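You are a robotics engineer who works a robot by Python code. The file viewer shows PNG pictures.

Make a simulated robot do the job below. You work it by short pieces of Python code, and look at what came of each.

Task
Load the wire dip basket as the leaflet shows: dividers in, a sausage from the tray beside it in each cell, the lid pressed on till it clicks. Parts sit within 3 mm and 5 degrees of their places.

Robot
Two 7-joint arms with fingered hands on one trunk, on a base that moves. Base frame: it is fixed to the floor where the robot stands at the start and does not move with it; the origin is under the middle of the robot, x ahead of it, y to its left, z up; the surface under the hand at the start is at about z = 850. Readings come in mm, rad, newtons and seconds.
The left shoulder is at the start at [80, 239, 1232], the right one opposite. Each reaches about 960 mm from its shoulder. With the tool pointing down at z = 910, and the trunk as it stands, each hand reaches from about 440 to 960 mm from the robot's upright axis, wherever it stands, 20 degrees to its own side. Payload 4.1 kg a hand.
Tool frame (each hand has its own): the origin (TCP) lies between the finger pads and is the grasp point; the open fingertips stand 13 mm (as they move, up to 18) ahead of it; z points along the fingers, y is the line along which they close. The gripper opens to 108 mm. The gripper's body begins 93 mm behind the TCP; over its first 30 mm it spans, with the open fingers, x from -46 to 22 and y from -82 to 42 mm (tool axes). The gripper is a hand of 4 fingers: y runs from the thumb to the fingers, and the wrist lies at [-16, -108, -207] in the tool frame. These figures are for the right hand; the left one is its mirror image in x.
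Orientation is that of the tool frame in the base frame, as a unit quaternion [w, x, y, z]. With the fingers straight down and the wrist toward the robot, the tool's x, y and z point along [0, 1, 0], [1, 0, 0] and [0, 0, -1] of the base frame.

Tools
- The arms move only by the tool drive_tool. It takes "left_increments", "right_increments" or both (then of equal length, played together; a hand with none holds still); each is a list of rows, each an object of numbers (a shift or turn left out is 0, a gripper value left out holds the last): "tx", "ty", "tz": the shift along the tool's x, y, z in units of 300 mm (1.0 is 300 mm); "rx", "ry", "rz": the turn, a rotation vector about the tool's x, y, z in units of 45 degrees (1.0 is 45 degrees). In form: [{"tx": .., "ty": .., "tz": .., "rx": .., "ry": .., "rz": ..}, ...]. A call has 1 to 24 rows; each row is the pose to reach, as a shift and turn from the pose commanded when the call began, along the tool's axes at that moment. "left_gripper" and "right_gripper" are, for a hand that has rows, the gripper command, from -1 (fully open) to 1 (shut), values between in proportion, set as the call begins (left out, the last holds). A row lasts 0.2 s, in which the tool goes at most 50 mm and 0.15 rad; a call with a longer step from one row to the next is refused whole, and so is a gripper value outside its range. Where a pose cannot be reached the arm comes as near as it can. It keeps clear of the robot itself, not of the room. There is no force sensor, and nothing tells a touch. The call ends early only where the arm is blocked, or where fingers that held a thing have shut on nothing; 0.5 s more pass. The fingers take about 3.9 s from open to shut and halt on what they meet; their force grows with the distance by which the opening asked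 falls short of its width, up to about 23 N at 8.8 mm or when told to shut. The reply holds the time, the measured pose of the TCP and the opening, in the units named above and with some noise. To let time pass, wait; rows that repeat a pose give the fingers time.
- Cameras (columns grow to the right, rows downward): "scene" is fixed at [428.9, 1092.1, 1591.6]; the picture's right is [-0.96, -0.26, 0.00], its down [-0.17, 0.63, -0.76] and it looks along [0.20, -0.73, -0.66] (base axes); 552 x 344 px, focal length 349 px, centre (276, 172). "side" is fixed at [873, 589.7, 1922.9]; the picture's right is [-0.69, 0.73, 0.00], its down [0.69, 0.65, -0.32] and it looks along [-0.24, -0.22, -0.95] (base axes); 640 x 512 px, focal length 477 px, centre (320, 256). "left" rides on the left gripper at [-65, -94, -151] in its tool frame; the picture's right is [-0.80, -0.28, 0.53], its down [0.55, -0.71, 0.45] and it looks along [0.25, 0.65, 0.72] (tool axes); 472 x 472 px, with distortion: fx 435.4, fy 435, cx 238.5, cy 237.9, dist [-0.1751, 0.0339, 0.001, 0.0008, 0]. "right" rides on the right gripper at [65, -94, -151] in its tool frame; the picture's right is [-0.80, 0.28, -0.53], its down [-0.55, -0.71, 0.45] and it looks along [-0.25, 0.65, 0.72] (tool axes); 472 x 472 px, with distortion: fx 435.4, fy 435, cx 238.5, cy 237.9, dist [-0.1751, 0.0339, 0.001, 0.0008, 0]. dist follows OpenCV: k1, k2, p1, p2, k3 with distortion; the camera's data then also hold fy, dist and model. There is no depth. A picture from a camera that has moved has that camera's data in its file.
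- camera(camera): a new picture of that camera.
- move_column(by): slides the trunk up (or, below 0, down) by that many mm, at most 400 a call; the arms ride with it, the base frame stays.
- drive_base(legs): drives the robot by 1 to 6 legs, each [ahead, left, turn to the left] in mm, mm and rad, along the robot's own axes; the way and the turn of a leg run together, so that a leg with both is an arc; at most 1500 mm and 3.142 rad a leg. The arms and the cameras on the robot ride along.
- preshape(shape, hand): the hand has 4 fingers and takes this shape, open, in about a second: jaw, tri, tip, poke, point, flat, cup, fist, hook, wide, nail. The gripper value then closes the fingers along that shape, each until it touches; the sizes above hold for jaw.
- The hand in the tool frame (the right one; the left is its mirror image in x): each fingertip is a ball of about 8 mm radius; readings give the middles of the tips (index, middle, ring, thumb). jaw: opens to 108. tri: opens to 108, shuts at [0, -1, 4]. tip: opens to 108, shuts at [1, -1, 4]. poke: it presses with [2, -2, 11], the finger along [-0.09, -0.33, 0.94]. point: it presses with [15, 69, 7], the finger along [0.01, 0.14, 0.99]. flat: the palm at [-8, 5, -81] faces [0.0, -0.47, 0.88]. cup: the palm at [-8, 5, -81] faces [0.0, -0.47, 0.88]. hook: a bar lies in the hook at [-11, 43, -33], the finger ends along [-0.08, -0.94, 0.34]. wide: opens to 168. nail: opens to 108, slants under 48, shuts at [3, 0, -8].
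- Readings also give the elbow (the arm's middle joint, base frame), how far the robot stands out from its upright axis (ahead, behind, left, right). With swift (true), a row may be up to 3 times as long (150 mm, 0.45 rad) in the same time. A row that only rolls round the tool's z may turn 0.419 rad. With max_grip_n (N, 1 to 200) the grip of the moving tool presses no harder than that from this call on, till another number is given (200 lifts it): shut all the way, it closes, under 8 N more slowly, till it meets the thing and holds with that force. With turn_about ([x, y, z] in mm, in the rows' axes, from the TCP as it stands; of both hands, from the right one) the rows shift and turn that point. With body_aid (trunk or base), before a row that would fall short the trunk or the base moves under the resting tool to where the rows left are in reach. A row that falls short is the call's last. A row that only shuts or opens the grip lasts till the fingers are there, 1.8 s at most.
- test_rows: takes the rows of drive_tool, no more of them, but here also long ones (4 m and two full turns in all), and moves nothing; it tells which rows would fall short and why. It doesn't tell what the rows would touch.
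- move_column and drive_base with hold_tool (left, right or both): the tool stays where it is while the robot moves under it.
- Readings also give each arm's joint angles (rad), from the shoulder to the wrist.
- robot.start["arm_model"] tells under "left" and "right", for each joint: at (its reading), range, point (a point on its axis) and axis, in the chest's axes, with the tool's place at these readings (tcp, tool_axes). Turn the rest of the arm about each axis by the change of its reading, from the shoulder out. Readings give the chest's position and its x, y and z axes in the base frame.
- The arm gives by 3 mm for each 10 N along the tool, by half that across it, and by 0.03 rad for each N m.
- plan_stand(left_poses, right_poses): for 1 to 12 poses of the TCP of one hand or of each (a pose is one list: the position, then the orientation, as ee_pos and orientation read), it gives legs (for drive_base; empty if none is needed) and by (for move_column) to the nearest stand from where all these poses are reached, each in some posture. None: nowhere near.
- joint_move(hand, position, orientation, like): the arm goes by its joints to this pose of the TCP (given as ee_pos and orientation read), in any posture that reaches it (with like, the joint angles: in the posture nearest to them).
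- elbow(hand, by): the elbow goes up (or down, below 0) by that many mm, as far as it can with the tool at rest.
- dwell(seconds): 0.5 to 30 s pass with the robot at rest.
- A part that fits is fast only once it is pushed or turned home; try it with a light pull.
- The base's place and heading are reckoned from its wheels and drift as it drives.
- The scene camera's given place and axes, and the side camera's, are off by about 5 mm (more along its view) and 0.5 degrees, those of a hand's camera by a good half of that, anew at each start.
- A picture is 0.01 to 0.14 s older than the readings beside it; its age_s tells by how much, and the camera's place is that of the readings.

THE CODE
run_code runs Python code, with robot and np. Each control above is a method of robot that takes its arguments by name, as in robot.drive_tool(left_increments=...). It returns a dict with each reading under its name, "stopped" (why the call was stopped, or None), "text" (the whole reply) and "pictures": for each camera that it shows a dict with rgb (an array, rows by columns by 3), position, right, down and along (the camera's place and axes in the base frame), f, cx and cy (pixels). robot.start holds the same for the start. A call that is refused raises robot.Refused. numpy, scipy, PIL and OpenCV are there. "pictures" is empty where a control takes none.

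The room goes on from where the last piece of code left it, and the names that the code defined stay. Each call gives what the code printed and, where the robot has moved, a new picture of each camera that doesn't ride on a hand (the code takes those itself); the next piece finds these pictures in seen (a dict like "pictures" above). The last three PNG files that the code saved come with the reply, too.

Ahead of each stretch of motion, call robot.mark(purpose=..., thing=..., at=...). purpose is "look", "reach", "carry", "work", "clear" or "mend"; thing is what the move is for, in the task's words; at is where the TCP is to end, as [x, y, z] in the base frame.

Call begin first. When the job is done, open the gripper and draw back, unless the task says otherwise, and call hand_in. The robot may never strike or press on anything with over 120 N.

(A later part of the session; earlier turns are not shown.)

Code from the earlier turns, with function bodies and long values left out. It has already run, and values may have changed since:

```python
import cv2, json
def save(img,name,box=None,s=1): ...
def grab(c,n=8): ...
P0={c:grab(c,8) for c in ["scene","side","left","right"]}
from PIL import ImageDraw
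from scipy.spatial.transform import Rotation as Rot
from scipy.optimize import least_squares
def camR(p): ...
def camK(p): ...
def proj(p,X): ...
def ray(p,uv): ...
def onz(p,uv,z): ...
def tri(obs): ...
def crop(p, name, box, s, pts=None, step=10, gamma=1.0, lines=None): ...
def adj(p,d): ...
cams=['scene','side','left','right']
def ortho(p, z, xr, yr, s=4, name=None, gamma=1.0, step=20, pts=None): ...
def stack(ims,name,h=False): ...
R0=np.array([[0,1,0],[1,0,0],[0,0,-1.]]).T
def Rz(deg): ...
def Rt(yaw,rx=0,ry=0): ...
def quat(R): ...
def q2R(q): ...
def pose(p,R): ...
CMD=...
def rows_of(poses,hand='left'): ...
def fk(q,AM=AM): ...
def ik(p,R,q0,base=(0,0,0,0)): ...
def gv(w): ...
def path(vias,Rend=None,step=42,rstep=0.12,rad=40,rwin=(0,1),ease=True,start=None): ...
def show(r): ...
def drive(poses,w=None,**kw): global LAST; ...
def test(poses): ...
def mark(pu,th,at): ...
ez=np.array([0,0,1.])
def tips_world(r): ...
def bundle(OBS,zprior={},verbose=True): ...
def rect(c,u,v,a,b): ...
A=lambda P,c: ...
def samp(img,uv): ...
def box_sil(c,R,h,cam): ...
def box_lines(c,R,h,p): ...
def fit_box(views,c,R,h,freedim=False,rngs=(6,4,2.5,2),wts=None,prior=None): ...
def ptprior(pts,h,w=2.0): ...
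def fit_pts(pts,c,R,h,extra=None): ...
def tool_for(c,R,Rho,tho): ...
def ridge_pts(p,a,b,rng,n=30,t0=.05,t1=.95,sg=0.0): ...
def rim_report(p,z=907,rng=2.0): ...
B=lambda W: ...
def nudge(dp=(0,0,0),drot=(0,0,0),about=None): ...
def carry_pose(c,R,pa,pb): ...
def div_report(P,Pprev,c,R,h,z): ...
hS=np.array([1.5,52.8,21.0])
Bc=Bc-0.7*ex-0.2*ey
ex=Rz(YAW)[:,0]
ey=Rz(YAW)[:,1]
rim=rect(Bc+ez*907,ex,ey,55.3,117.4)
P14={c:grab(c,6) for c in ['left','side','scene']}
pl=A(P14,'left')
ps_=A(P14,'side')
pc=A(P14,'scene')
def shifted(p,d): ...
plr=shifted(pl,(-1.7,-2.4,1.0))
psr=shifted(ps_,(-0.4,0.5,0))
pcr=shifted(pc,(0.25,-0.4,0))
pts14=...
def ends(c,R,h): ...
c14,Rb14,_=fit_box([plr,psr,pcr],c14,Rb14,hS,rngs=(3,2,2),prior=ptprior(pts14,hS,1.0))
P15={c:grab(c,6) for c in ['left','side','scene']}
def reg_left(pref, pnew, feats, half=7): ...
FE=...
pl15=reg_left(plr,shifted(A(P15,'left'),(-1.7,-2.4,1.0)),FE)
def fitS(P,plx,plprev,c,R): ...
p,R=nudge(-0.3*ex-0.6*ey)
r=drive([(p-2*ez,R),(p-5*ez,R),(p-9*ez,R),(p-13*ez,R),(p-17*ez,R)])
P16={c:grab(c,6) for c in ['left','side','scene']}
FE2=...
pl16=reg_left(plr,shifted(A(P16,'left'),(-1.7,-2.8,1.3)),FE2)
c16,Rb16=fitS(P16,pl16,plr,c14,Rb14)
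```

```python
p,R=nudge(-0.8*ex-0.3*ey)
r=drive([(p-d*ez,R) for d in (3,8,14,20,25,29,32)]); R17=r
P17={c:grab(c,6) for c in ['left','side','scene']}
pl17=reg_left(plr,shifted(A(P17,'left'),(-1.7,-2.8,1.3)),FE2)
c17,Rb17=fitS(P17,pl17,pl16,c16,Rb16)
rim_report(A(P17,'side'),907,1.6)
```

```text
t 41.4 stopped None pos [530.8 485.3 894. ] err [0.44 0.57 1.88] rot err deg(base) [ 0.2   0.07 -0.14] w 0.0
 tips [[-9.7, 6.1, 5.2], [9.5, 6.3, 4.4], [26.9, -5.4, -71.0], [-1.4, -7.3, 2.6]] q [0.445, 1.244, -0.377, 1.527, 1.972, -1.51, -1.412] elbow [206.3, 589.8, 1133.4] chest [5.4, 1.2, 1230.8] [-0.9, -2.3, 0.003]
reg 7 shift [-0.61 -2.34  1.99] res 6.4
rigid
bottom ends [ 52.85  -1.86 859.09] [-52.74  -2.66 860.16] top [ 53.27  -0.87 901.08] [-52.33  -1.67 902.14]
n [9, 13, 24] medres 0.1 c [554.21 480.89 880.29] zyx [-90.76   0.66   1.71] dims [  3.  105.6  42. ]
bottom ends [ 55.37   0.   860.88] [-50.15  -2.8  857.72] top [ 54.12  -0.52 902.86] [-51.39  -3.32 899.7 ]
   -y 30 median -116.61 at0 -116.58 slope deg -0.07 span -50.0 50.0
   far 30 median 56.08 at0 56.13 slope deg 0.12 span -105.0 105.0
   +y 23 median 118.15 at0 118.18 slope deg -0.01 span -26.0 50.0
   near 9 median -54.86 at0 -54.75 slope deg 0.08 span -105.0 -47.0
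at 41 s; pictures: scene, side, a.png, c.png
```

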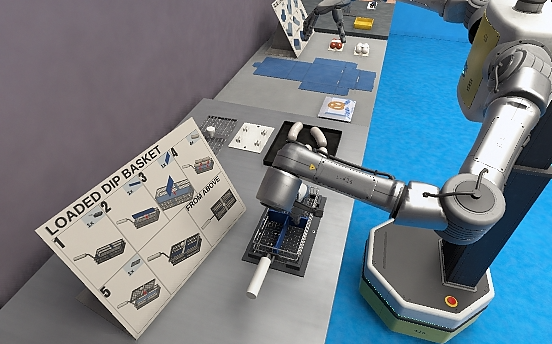

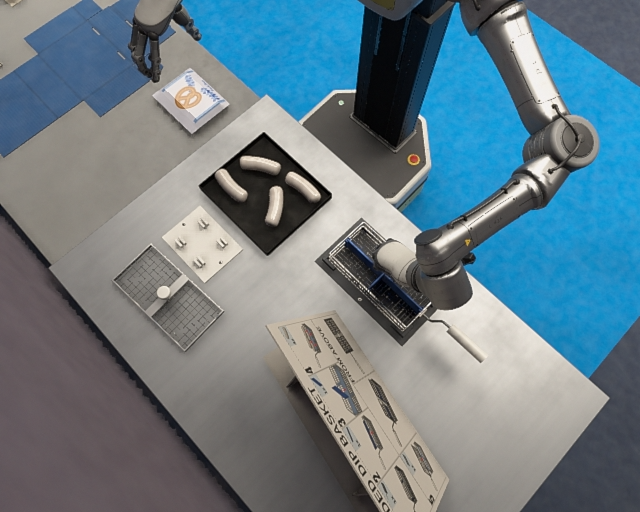

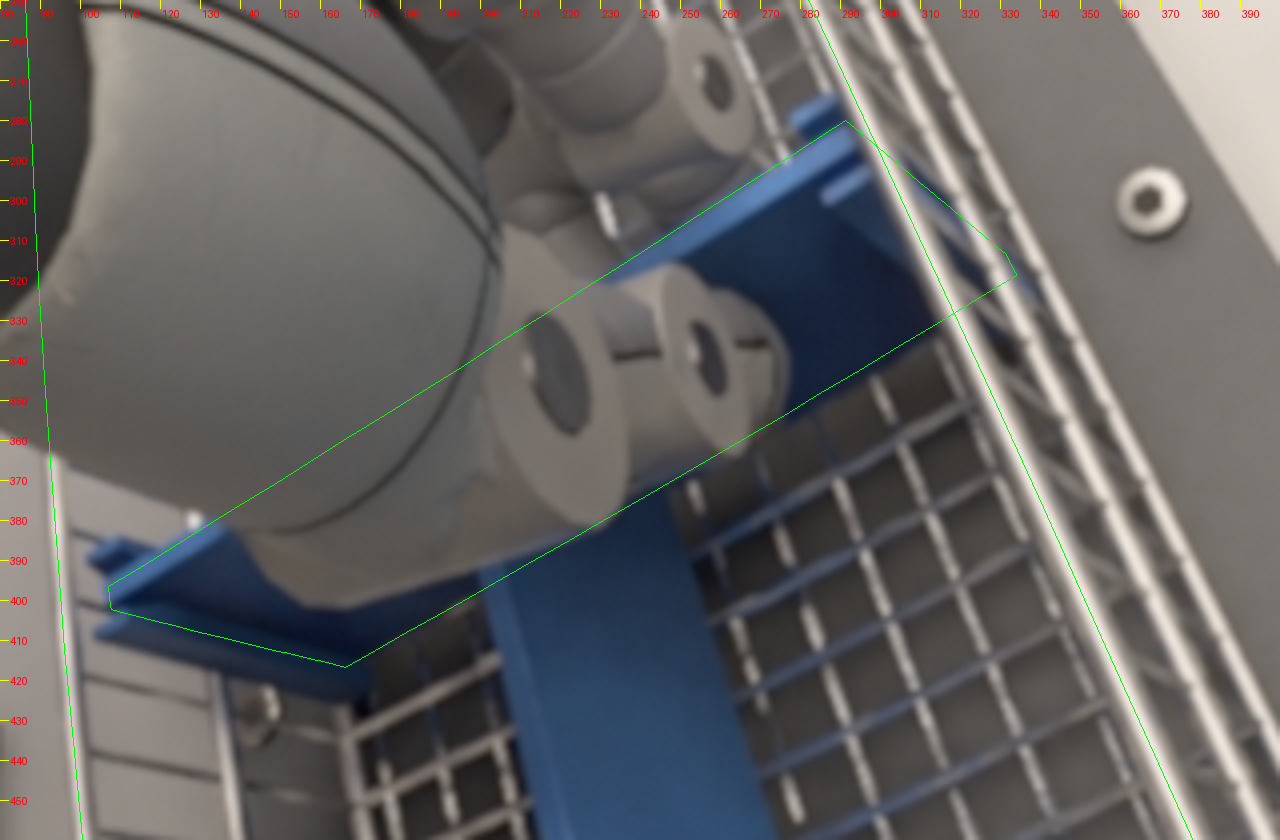

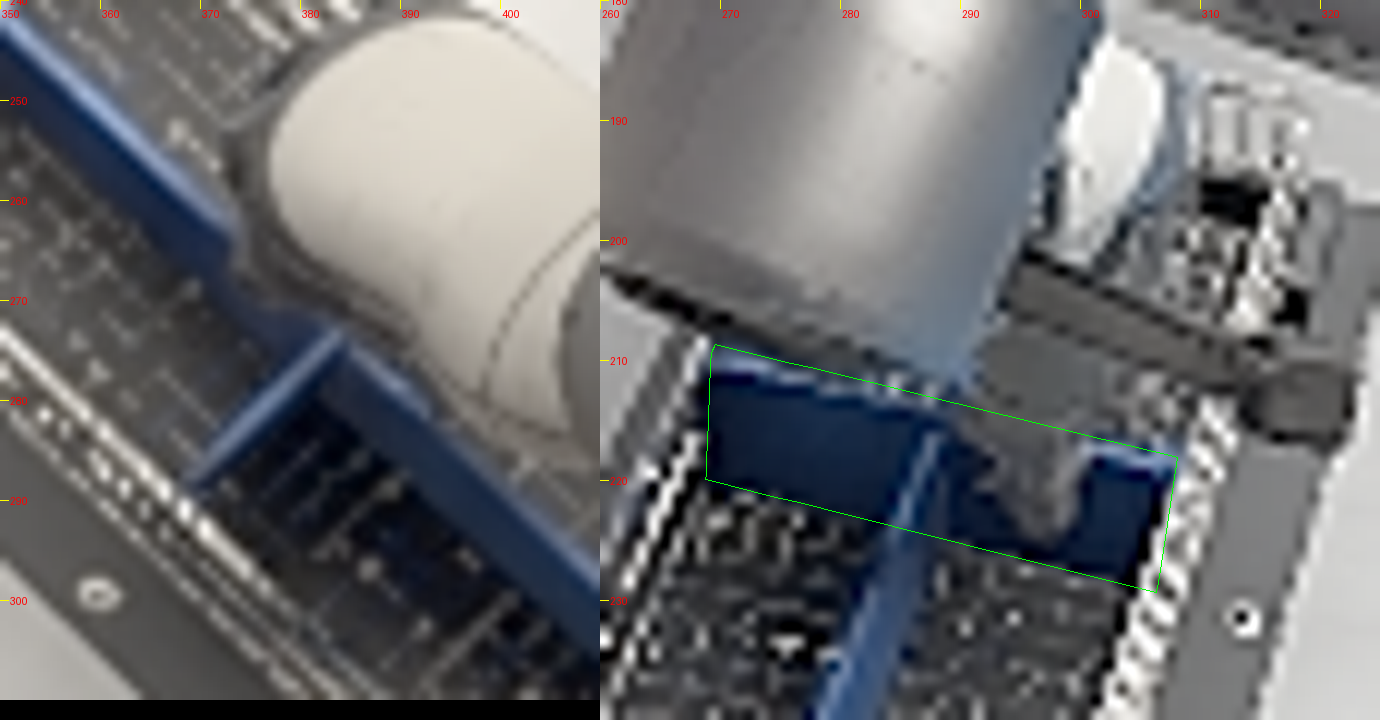

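```python
from scipy import ndimage as ndi
def saus_pts(c,yaw,L,rad,sag,n=15):
    # centre line of a bent capsule; yaw=0: along +y, bulging to +x for sag>0
    t=np.linspace(-1,1,n);a=L/2-rad
    loc=np.c_[sag*(1-t*t),a*t,0*t]
    return np.asarray(c)+loc@Rz(yaw).T
def contour(p,c,thr=95):
    g=p['rgb'].mean(2);s=4
    G=cv2.resize(g.astype(np.float32),None,fx=s,fy=s,interpolation=cv2.INTER_CUBIC)
    m=ndi.binary_opening(G>thr,iterations=6);lab,_=ndi.label(m);u,v=proj(p,c)[0]*s
    k=lab[int(v),int(u)]
    cs,_=cv2.findContours((lab==k).astype(np.uint8),cv2.RETR_EXTERNAL,cv2.CHAIN_APPROX_NONE)
    return (max(cs,key=len)[::3,0]+.5)/s
a=ortho(A(P14,'side'),872,(455,705),(-10,270),4,gamma=.6)
b=ortho(A(P0,'scene'),872,(455,705),(-10,270),4,gamma=.6)
a.save('a.png');b.save('b.png')
stack([crop(A(P0,'right'),None,(0,230,80,380),6,gamma=.6),crop(A(P14,'left'),None,(90,20,290,200),5,gamma=.6)],'c.png',True)
```

```text
at 41 s; pictures: a.png, b.png, c.png
```

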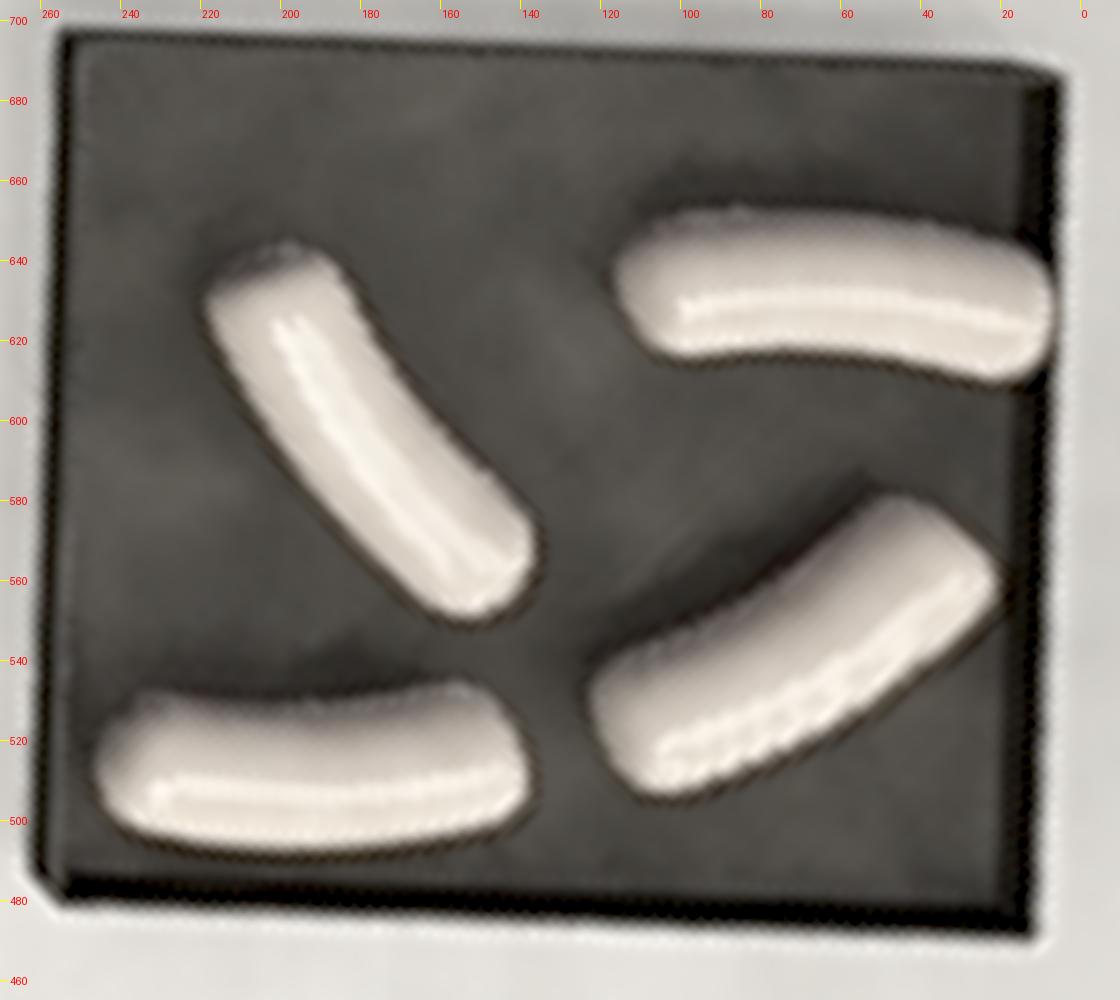

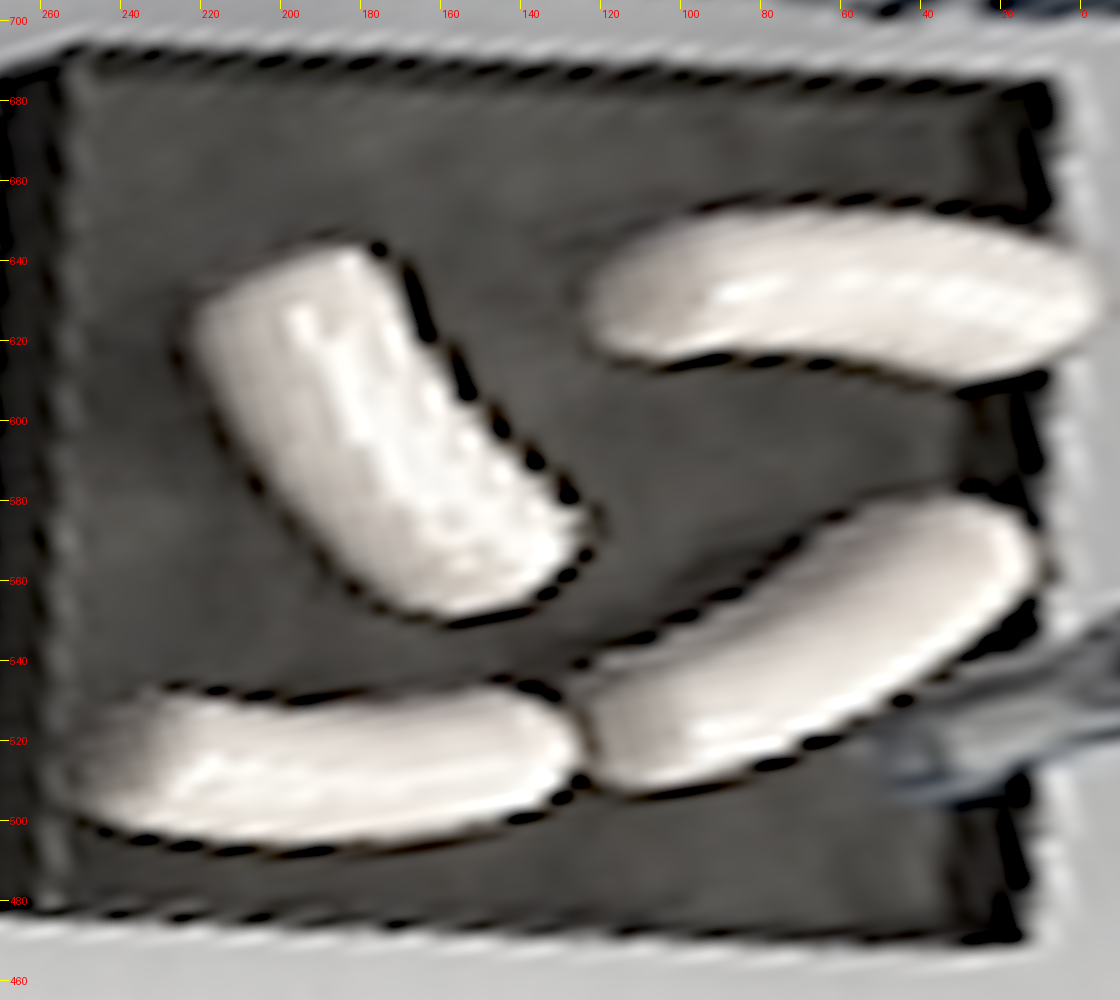

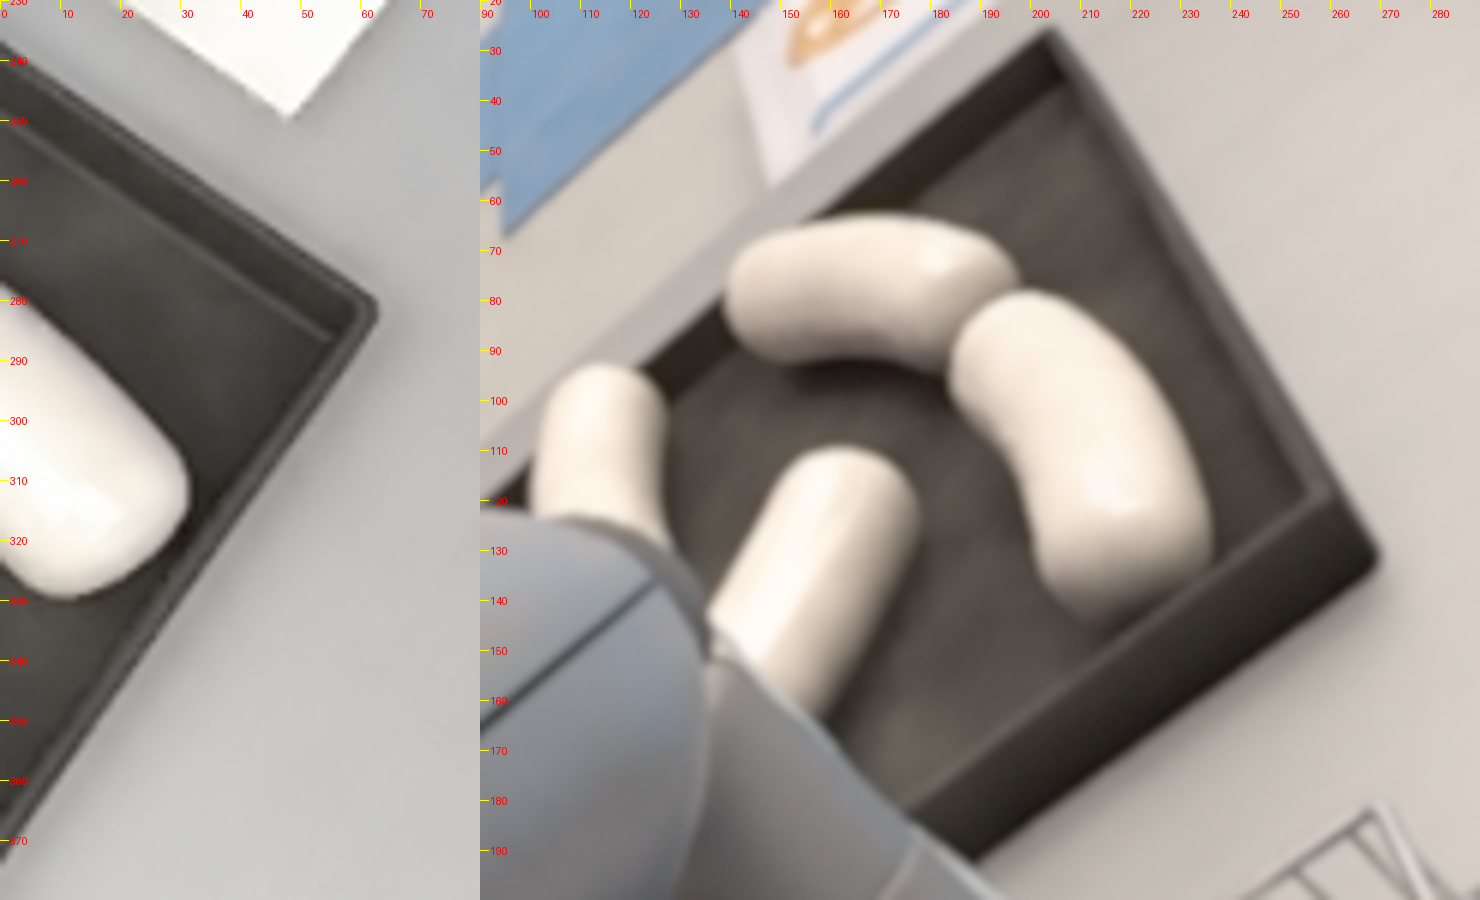

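```python
p,R=CMD['left']
mark('work','short divider',p-2*ez)
r=drive([(p-2*ez,R)])
mark('clear','short divider',p+ez*70)
r=drive([CMD['left']],22)
SA={'S1':(np.array([511,192.5,872.3]),1.5,8,-1),'S2':(np.array([594,177,872.3]),-52.5,-7,-1),'S3':(np.array([539,69.5,872.3]),28,8,-1),'S4':(np.array([634.5,61,872.3]),-5,-7,1)}
def Rtilt(yaw,t): return Rz(yaw)@Rot.from_euler('y',t,degrees=True).as_matrix()@R0
def grasp_pose(c,yaw,t,up=5.0):
    R=Rtilt(yaw,t); return c+ez*up-R@np.array([0.8,-0.3,3.6]),R
OFF=np.array([0.6,0.2,-1.8])
c,yw,t,_=SA['S2']; gp,gR=grasp_pose(c,yw,t)
mark('reach','sausage',gp)
ps=path([p+ez*72,gp+ez*80+OFF,gp+OFF],gR,rad=[(35,70),(70,45)],step=38,rwin=(0.12,0.85))
if test(ps): r=drive(ps,48); R18=r
P18={c:grab(c,5) for c in cams}
def saus_lines(c,yaw,sg,L=102,rad=17.2,sag=4.0):
    Q=saus_pts(np.asarray(c)-Rz(yaw)[:,0]*sag*sg,yaw,L+2*rad,rad,sag*sg,9)
    return [(Q[i],Q[i+1]) for i in range(8)]
pl=A(P18,'left')
crop(pl,'a.png',(60,120,472,472),2.8,lines=saus_lines(c,yw,-1),pts=tips_world(r),gamma=.7)
ortho(A(P18,'side'),903,(480,630),(340,630),4,'b.png',gamma=.7)
crop(A(P18,'scene'),'c.png',(235,100,355,285),6,pts=tips_world(r),gamma=.7)
```

```text
t 42.1 stopped None pos [530.7 483.9 892.4] err [ 0.34 -0.83  2.28] rot err deg(base) [ 0.2   0.07 -0.14] w 0.0
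 tips [[-9.7, 6.1, 5.2], [9.5, 6.3, 4.4], [26.9, -5.4, -71.0], [-1.4, -7.3, 2.6]] q [0.442, 1.243, -0.377, 1.527, 1.97, -1.506, -1.414] elbow [208.6, 587.8, 1132.4] chest [5.2, 1.1, 1230.8] [-0.9, -2.3, 0.003]
t 43.6 stopped None pos [530.7 483.8 892. ] err [ 0.34 -0.93  1.88] rot err deg(base) [ 0.2   0.07 -0.14] w 23.7
 tips [[-10.3, 19.5, 3.9], [10.4, 17.1, 3.5], [27.2, -6.5, -60.2], [1.7, -18.7, 2.7]] q [0.443, 1.241, -0.377, 1.527, 1.97, -1.506, -1.414] elbow [204.6, 589.0, 1129.2] chest [5.4, 1.1, 1230.8] [-0.9, -2.3, 0.003]
15 every row is in reach
t 47.0 stopped None pos [594.3 178.8 880.1] err [0.42 1.98 0.99] rot err deg(base) [-0.01 -0.04  0.13] w 48.4
 tips [[-9.2, 31.3, 3.3], [8.8, 32.4, 3.3], [27.6, -7.1, -59.9], [3.6, -32.2, 3.3]] q [0.52, 0.915, -0.702, 2.073, 0.99, -0.962, 0.079] elbow [261.2, 509.7, 1037.0] chest [4.8, 0.5, 1229.4] [-0.9, -2.3, 0.003]
at 47 s; pictures: scene, side, a.png, b.png, c.png
```

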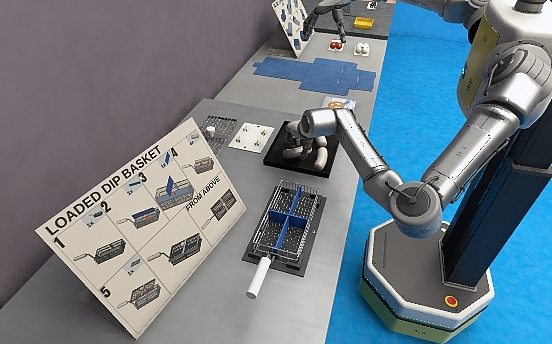

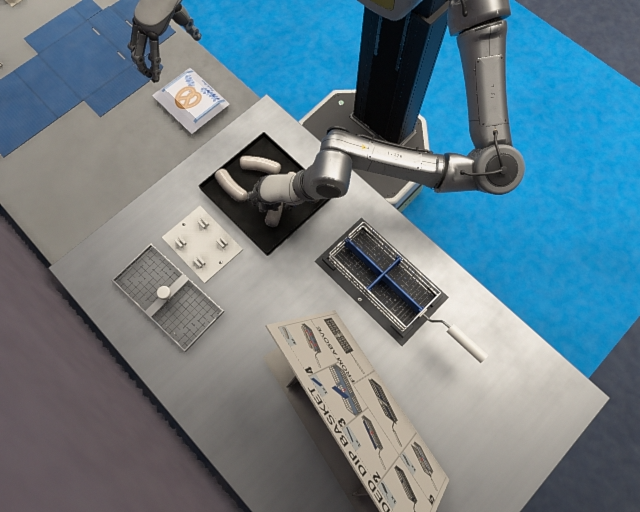

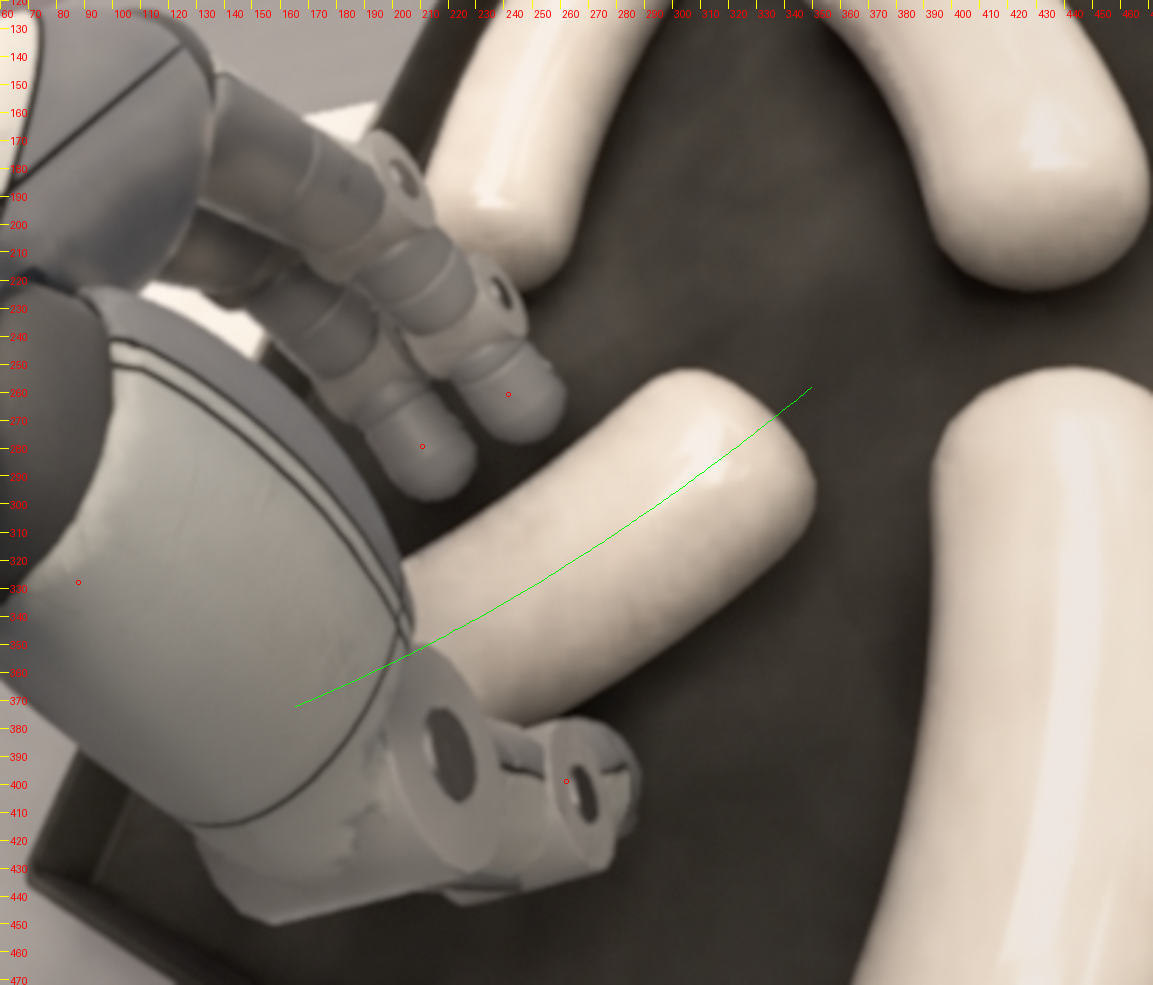

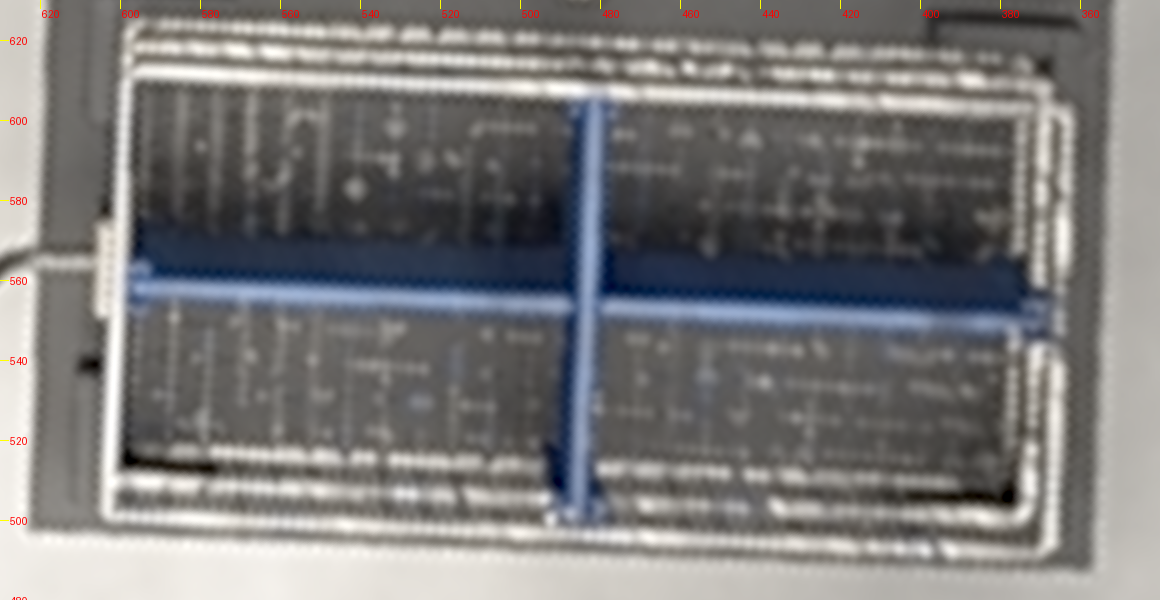

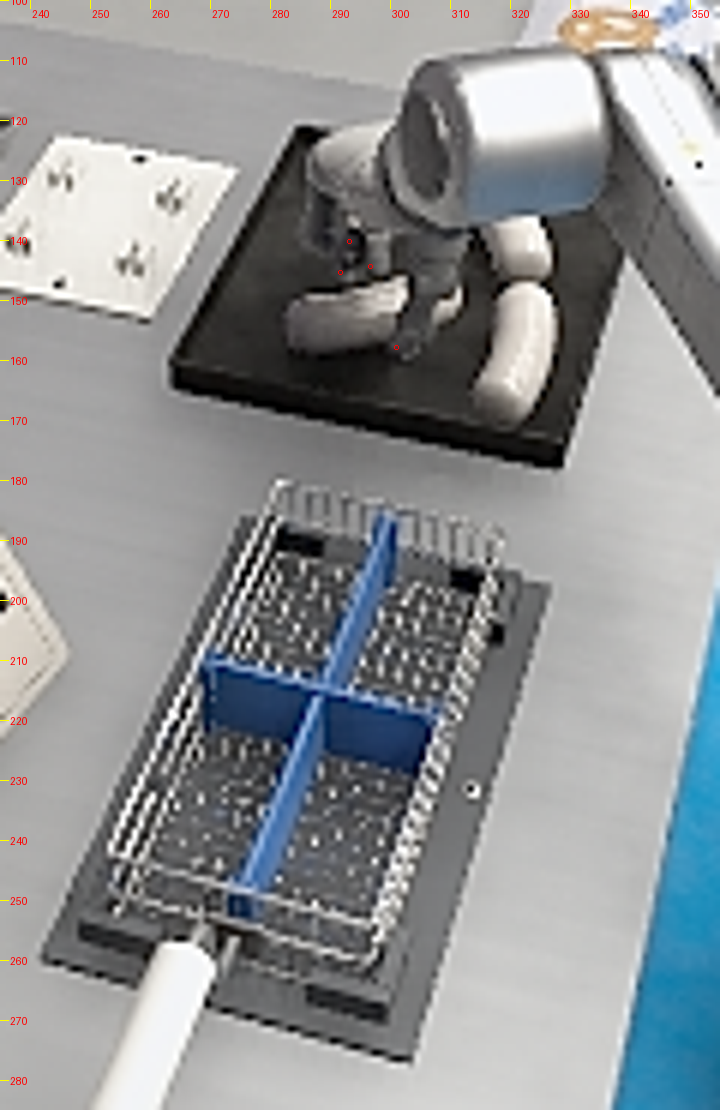

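```python
def saus_sdf(Xl,sh):
    a,r,rho,k=sh   # half length, radius, end rounding, curvature (mid-section at the origin, bulge toward +x for k>0)
    Rc=1/k; dx=Xl[...,0]+Rc
    ang=np.arctan2(Xl[...,1],dx*np.sign(k)); s=abs(ang*Rc); q=np.hypot(np.hypot(dx,Xl[...,1])-abs(Rc),Xl[...,2])
    u=s-(a-rho);v=q-(r-rho)
    return np.hypot(np.maximum(u,0),np.maximum(v,0))+np.minimum(np.maximum(u,v),0)-rho
def rays(p,uv):
    xy=cv2.undistortPointsIter(np.asarray(uv,float).reshape(-1,1,2),camK(p),np.array(p.get('dist',np.zeros(5)),float),None,None,(3,50,1e-9))[:,0]
    d=np.c_[xy,np.ones(len(xy))]@camR(p);return d/np.linalg.norm(d,axis=1)[:,None]
def ray_sdf(p,d,c,R,sh,n=81):
    t0=(c-p['position'])@d.T;t=t0[:,None]+np.linspace(-55,55,n)
    Xl=(p['position']+t[...,None]*d[:,None]-c)@R
    return saus_sdf(Xl,sh).min(1)
def saus_outline(p,c,R,sh):
    uv0=proj(p,c)[0];z=(c-p['position'])@p['along'];rad=72*p['f']/z;k=np.linspace(-rad,rad,70)
    U,V_=np.meshgrid(uv0[0]+k,uv0[1]+k);F=ray_sdf(p,rays(p,np.c_[U.ravel(),V_.ravel()]),c,R,sh,45).reshape(U.shape)
    gy,gx=np.gradient(F);out=[];N=[]
    for ax in (0,1):
        Fa=F[:-1] if ax==0 else F[:,:-1];Fb=F[1:] if ax==0 else F[:,1:]
        for i,j in zip(*np.where(Fa*Fb<0)):
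            t=Fa[i,j]/(Fa[i,j]-Fb[i,j])*(k[1]-k[0]);out.append((U[i,j]+t*(ax==1),V_[i,j]+t*(ax==0)));n=np.array([gx[i,j],gy[i,j]]);N.append(n/np.linalg.norm(n))
    return np.array(out),np.array(N)
def saus_edges(p,c,R,sh,rmm,dark=110):
    uv,N=saus_outline(p,c,R,sh);z=(c-p['position'])@p['along'];rng=max(rmm*p['f']/z,1.5);g=p['rgb'][...,0];E=[]
    s=np.arange(-rng-2,rng+2.01,.25)
    for q,n in zip(uv,N):
        v=samp(g,q+s[:,None]*n)
        if np.isnan(v).any():continue
        gr=-np.gradient(v);k=int(np.argmax(gr))
        if abs(s[k])>rng or v[:4].mean()<120 or v[:k+1].max()-v[k:].min()<55 or v[-4:].mean()>v[:4].mean()-45:continue
        E.append(q+s[k]*n)
    return np.array(E)
def fit_saus(views,c,R,sh,free=False,rs=(6,4,2.5),pw=(.03,.03,.03,20,20,1)):
    sh=np.array(sh,float);c0=np.array(c,float);R0_=R;x=np.zeros(10)
    for rmm in rs:
        E=[saus_edges(p,c,R,sh+x[6:]*[1,1,1,1e-3]*free,rmm) for p in views];Dd=[rays(p,e) if len(e) else None for p,e in zip(views,E)]
        def res(x):
            c2=c0+x[:3];R2=Rot.from_rotvec(x[3:6]).as_matrix()@R0_;s2=sh+x[6:]*[1,1,1,1e-3]*free
            o=[(ray_sdf(p,d,c2,R2,s2)-(0 if 'dist' in p else .3))*(1 if 'dist' in p else .6) for p,d in zip(views,Dd) if d is not None]
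            return np.concatenate(o+[x[:6]*pw,x[6:]*.1])
        s=least_squares(res,x,loss='soft_l1',f_scale=.5,diff_step=None,x_scale=[1,1,1,.02,.02,.02,1,1,1,1]);x=s.x
        c=c0+x[:3];R=Rot.from_rotvec(x[3:6]).as_matrix()@R0_
    sh=sh+x[6:]*[1,1,1,1e-3]*free
    print('n',[len(e) for e in E],'res',np.median(abs(s.fun)).round(2),'c',c,'zyx',Rot.from_matrix(R).as_euler('ZYX',degrees=True),'sh',sh*[1,1,1,1000])
    return c,R,sh
def draw_saus(p,box,s,items,gamma=.8,lines=None):
    im=crop(p,None,box,s,gamma=gamma,lines=lines);d=ImageDraw.Draw(im)
    for c,R,sh in items:
        for u,v in saus_outline(p,c,R,sh)[0]:
            x=(u-box[0])*s;y=(v-box[1])*s;d.ellipse([x-.7,y-.7,x+.7,y+.7],fill=(255,0,0))
    return im
FS={}
for k,(c,yw,t,sg) in SA.items():
    print(k);FS[k]=fit_saus([A(P18,'left'),A(P14,'side'),A(P0,'scene'),plr],c,Rz(yw),(49.5,17,12,sg*0.004),True,pw=(.03,.03,.03,200,200,1))
draw_saus(A(P18,'left'),(60,20,472,472),2.6,FS.values()).save('a.png')
draw_saus(A(P14,'side'),(190,125,340,260),7,FS.values()).save('b.png')
rim_report(A(P18,'side'),907,1.6)
```

```text
S1
n [48, 129, 91, 81] res 0.51 c [511.23 193.07 873.45] zyx [ 1.48 -0.   -0.15] sh [50.28 16.54 13.32 -5.41]
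S2
n [79, 123, 132, 49] res 0.5 c [593.67 180.39 873.91] zyx [-52.99   0.    -0.06] sh [45.32 15.57  4.6  -6.03]
S3
n [88, 71, 94, 54] res 0.41 c [537.72  83.5  878.1 ] zyx [29.31  0.02  0.08] sh [64.72 15.96 28.13 -5.53]
S4
n [114, 116, 118, 43] res 0.35 c [634.73  61.99 872.78] zyx [-3.96  0.03  0.32] sh [49.97 16.12 13.89  6.72]
   -y 30 median -116.54 at0 -116.54 slope deg -0.08 span -50.0 50.0
   far 30 median 56.05 at0 56.07 slope deg 0.11 span -105.0 105.0
   +y 30 median 118.2 at0 118.2 slope deg -0.14 span -50.0 50.0
   near 30 median -54.7 at0 -54.73 slope deg 0.08 span -105.0 105.0
at 47 s; pictures: a.png, b.png
```

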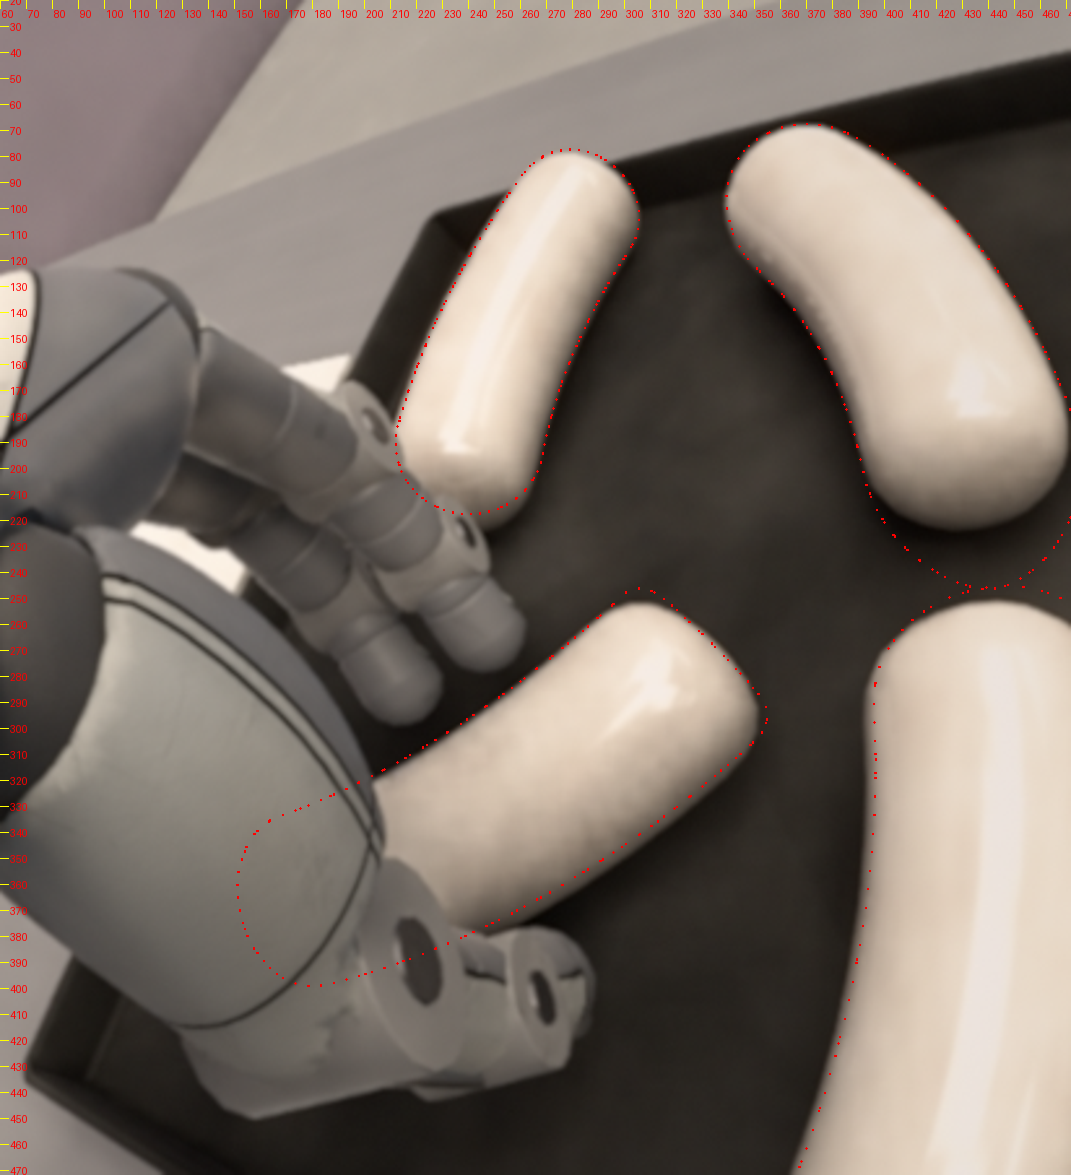

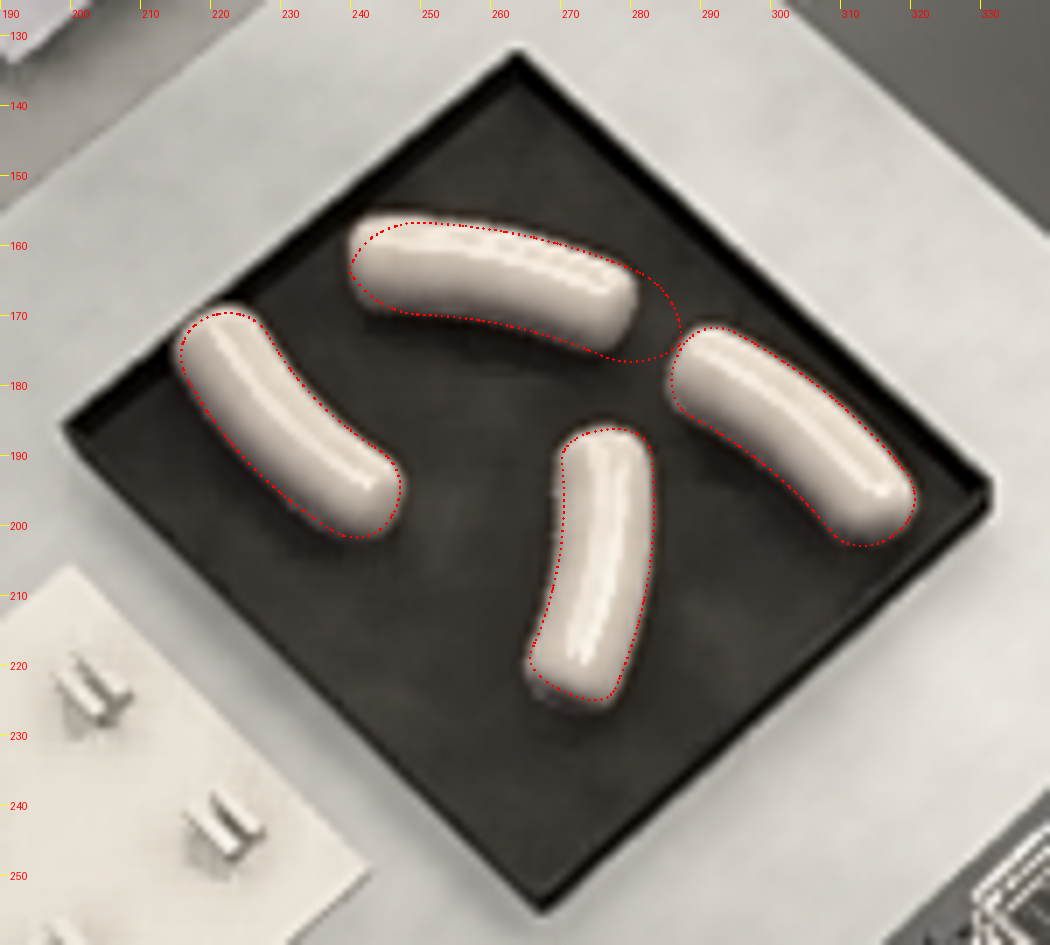

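```python
Bc=Bc+0.3*ex+1.35*ey; YAW=-2.38; ex=Rz(YAW)[:,0]; ey=Rz(YAW)[:,1]
rim=rect(Bc+ez*907,ex,ey,55.3,117.4)
cross=[(Bc+ez*901.5-ex*53,Bc+ez*901.5+ex*53),(Bc+ez*901.5-ey*115,Bc+ez*901.5+ey*115)]
SH=lambda sg:(50,16.4,12,sg*0.006)
for k,(c,yw,t,sg) in SA.items():
    print(k);FS[k]=fit_saus([A(P18,'left'),A(P14,'side'),A(P0,'scene'),plr],c,Rz(yw),SH(sg),False,pw=(.03,.03,.03,200,200,1))
CELL={'S2':(1,1),'S1':(-1,1),'S3':(-1,-1),'S4':(1,-1)}
def cell_c(k): 
    i,j=CELL[k];return Bc+ex*(27.7*i+2.2*SA[k][3])+ey*58.7*j
def grip_and_carry(k,cs,Rs):
    r=drive([CMD['left']],0,max_grip_n=6)
    if not 26<r['left_grip_width']<36.5:
        print('check grip');return None
    p0,Rc=CMD['left'];cc=cell_c(k)
    mark('carry','sausage',cc+ez*918)
    Rho=Rc.T@Rs;tho=Rc.T@(cs-np.array(r['left_ee_pos']));tho[1]=0
    pT,RT=tool_for(cc+ez*932,Rz(YAW),Rho,tho)
    v1=p0+ez*85;v2=pT+ez*28
    vias=[v1,v2,pT+OFF];rad=[(45,60),(60,20)]
    ps=path(vias,RT,rad=rad,step=34,rwin=(0.1,0.9))
    if not test(ps): return None
    r=drive(ps)
    P={c:grab(c,5) for c in ['left','side','scene']}
    c=np.array(r['left_ee_pos'])+RT@tho
    return P,c,RT@Rho
def look_saus(k,P,c,R):
    sh=SH(SA[k][3]);vs=[A(P,'left'),shifted(A(P,'side'),(-.4,.5,0)),A(P,'scene')]
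    c,R,_=fit_saus(vs,c,R,sh,pw=(.2,.2,.2,10,10,3))
    print('off cell',B(c)-B(cell_c(k)))
    draw_saus(vs[0],(100,170,420,472),3.2,[(c,R,sh)],lines=rim+cross).save('a.png')
    stack([draw_saus(vs[1],(320,215,450,335),6,[(c,R,sh)]),draw_saus(vs[2],(240,160,330,270),7,[(c,R,sh)])],'b.png',True)
    return c,R
out=grip_and_carry('S2',*FS['S2'][:2])
if out: cs,Rs=look_saus('S2',*out)
```

```text
S1
n [48, 130, 91, 79] res 0.54 c [511.   193.21 873.37] zyx [ 1.34 -0.   -0.11] sh [50.  16.4 12.  -6. ]
S2
n [55, 122, 140, 43] res 0.67 c [595.02 181.1  873.47] zyx [-53.17  -0.02   0.  ] sh [50.  16.4 12.  -6. ]
S3
n [85, 61, 91, 53] res 0.37 c [539.35  79.66 876.89] zyx [30.06  0.01  0.05] sh [50.  16.4 12.  -6. ]
S4
n [100, 110, 112, 43] res 0.29 c [634.85  62.28 872.54] zyx [-4.25  0.03  0.46] sh [50.  16.4 12.   6. ]
t 48.7 stopped None pos [594.2 178.9 880.6] err [0.32 2.08 1.49] rot err deg(base) [ 0.03 -0.15  0.14] w 29.2
 tips [[-9.5, 21.7, 4.4], [8.5, 21.0, 4.1], [26.7, -7.6, -64.0], [1.0, -22.9, 3.5]] q [0.52, 0.915, -0.702, 2.073, 0.988, -0.962, 0.08] elbow [261.2, 509.7, 1037.0] chest [4.6, 0.5, 1229.4] [-0.9, -2.3, 0.003]
17 every row is in reach
t 52.6 stopped None pos [582.2 539.7 937.8] err [ 1.94 -0.09  0.72] rot err deg(base) [-0.29 -0.07 -0.17] w 27.2
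 tips [[-9.5, 21.6, 5.0], [9.3, 20.0, 3.6], [27.1, -4.2, -71.4], [1.0, -22.9, 3.5]] q [0.021, 1.318, -0.162, 1.951, 0.929, -0.833, 0.525] elbow [103.5, 610.4, 1131.0] chest [4.5, 2.8, 1229.5] [-0.9, -2.3, 0.003]
n [74, 40, 82] res 0.3 c [579.54 543.59 926.03] zyx [-2.94 -2.73 -2.15] sh [50.  16.4 12.  -6. ]
off cell [ -1.11   2.   926.03]
at 53 s; pictures: scene, side, a.png, b.png
```

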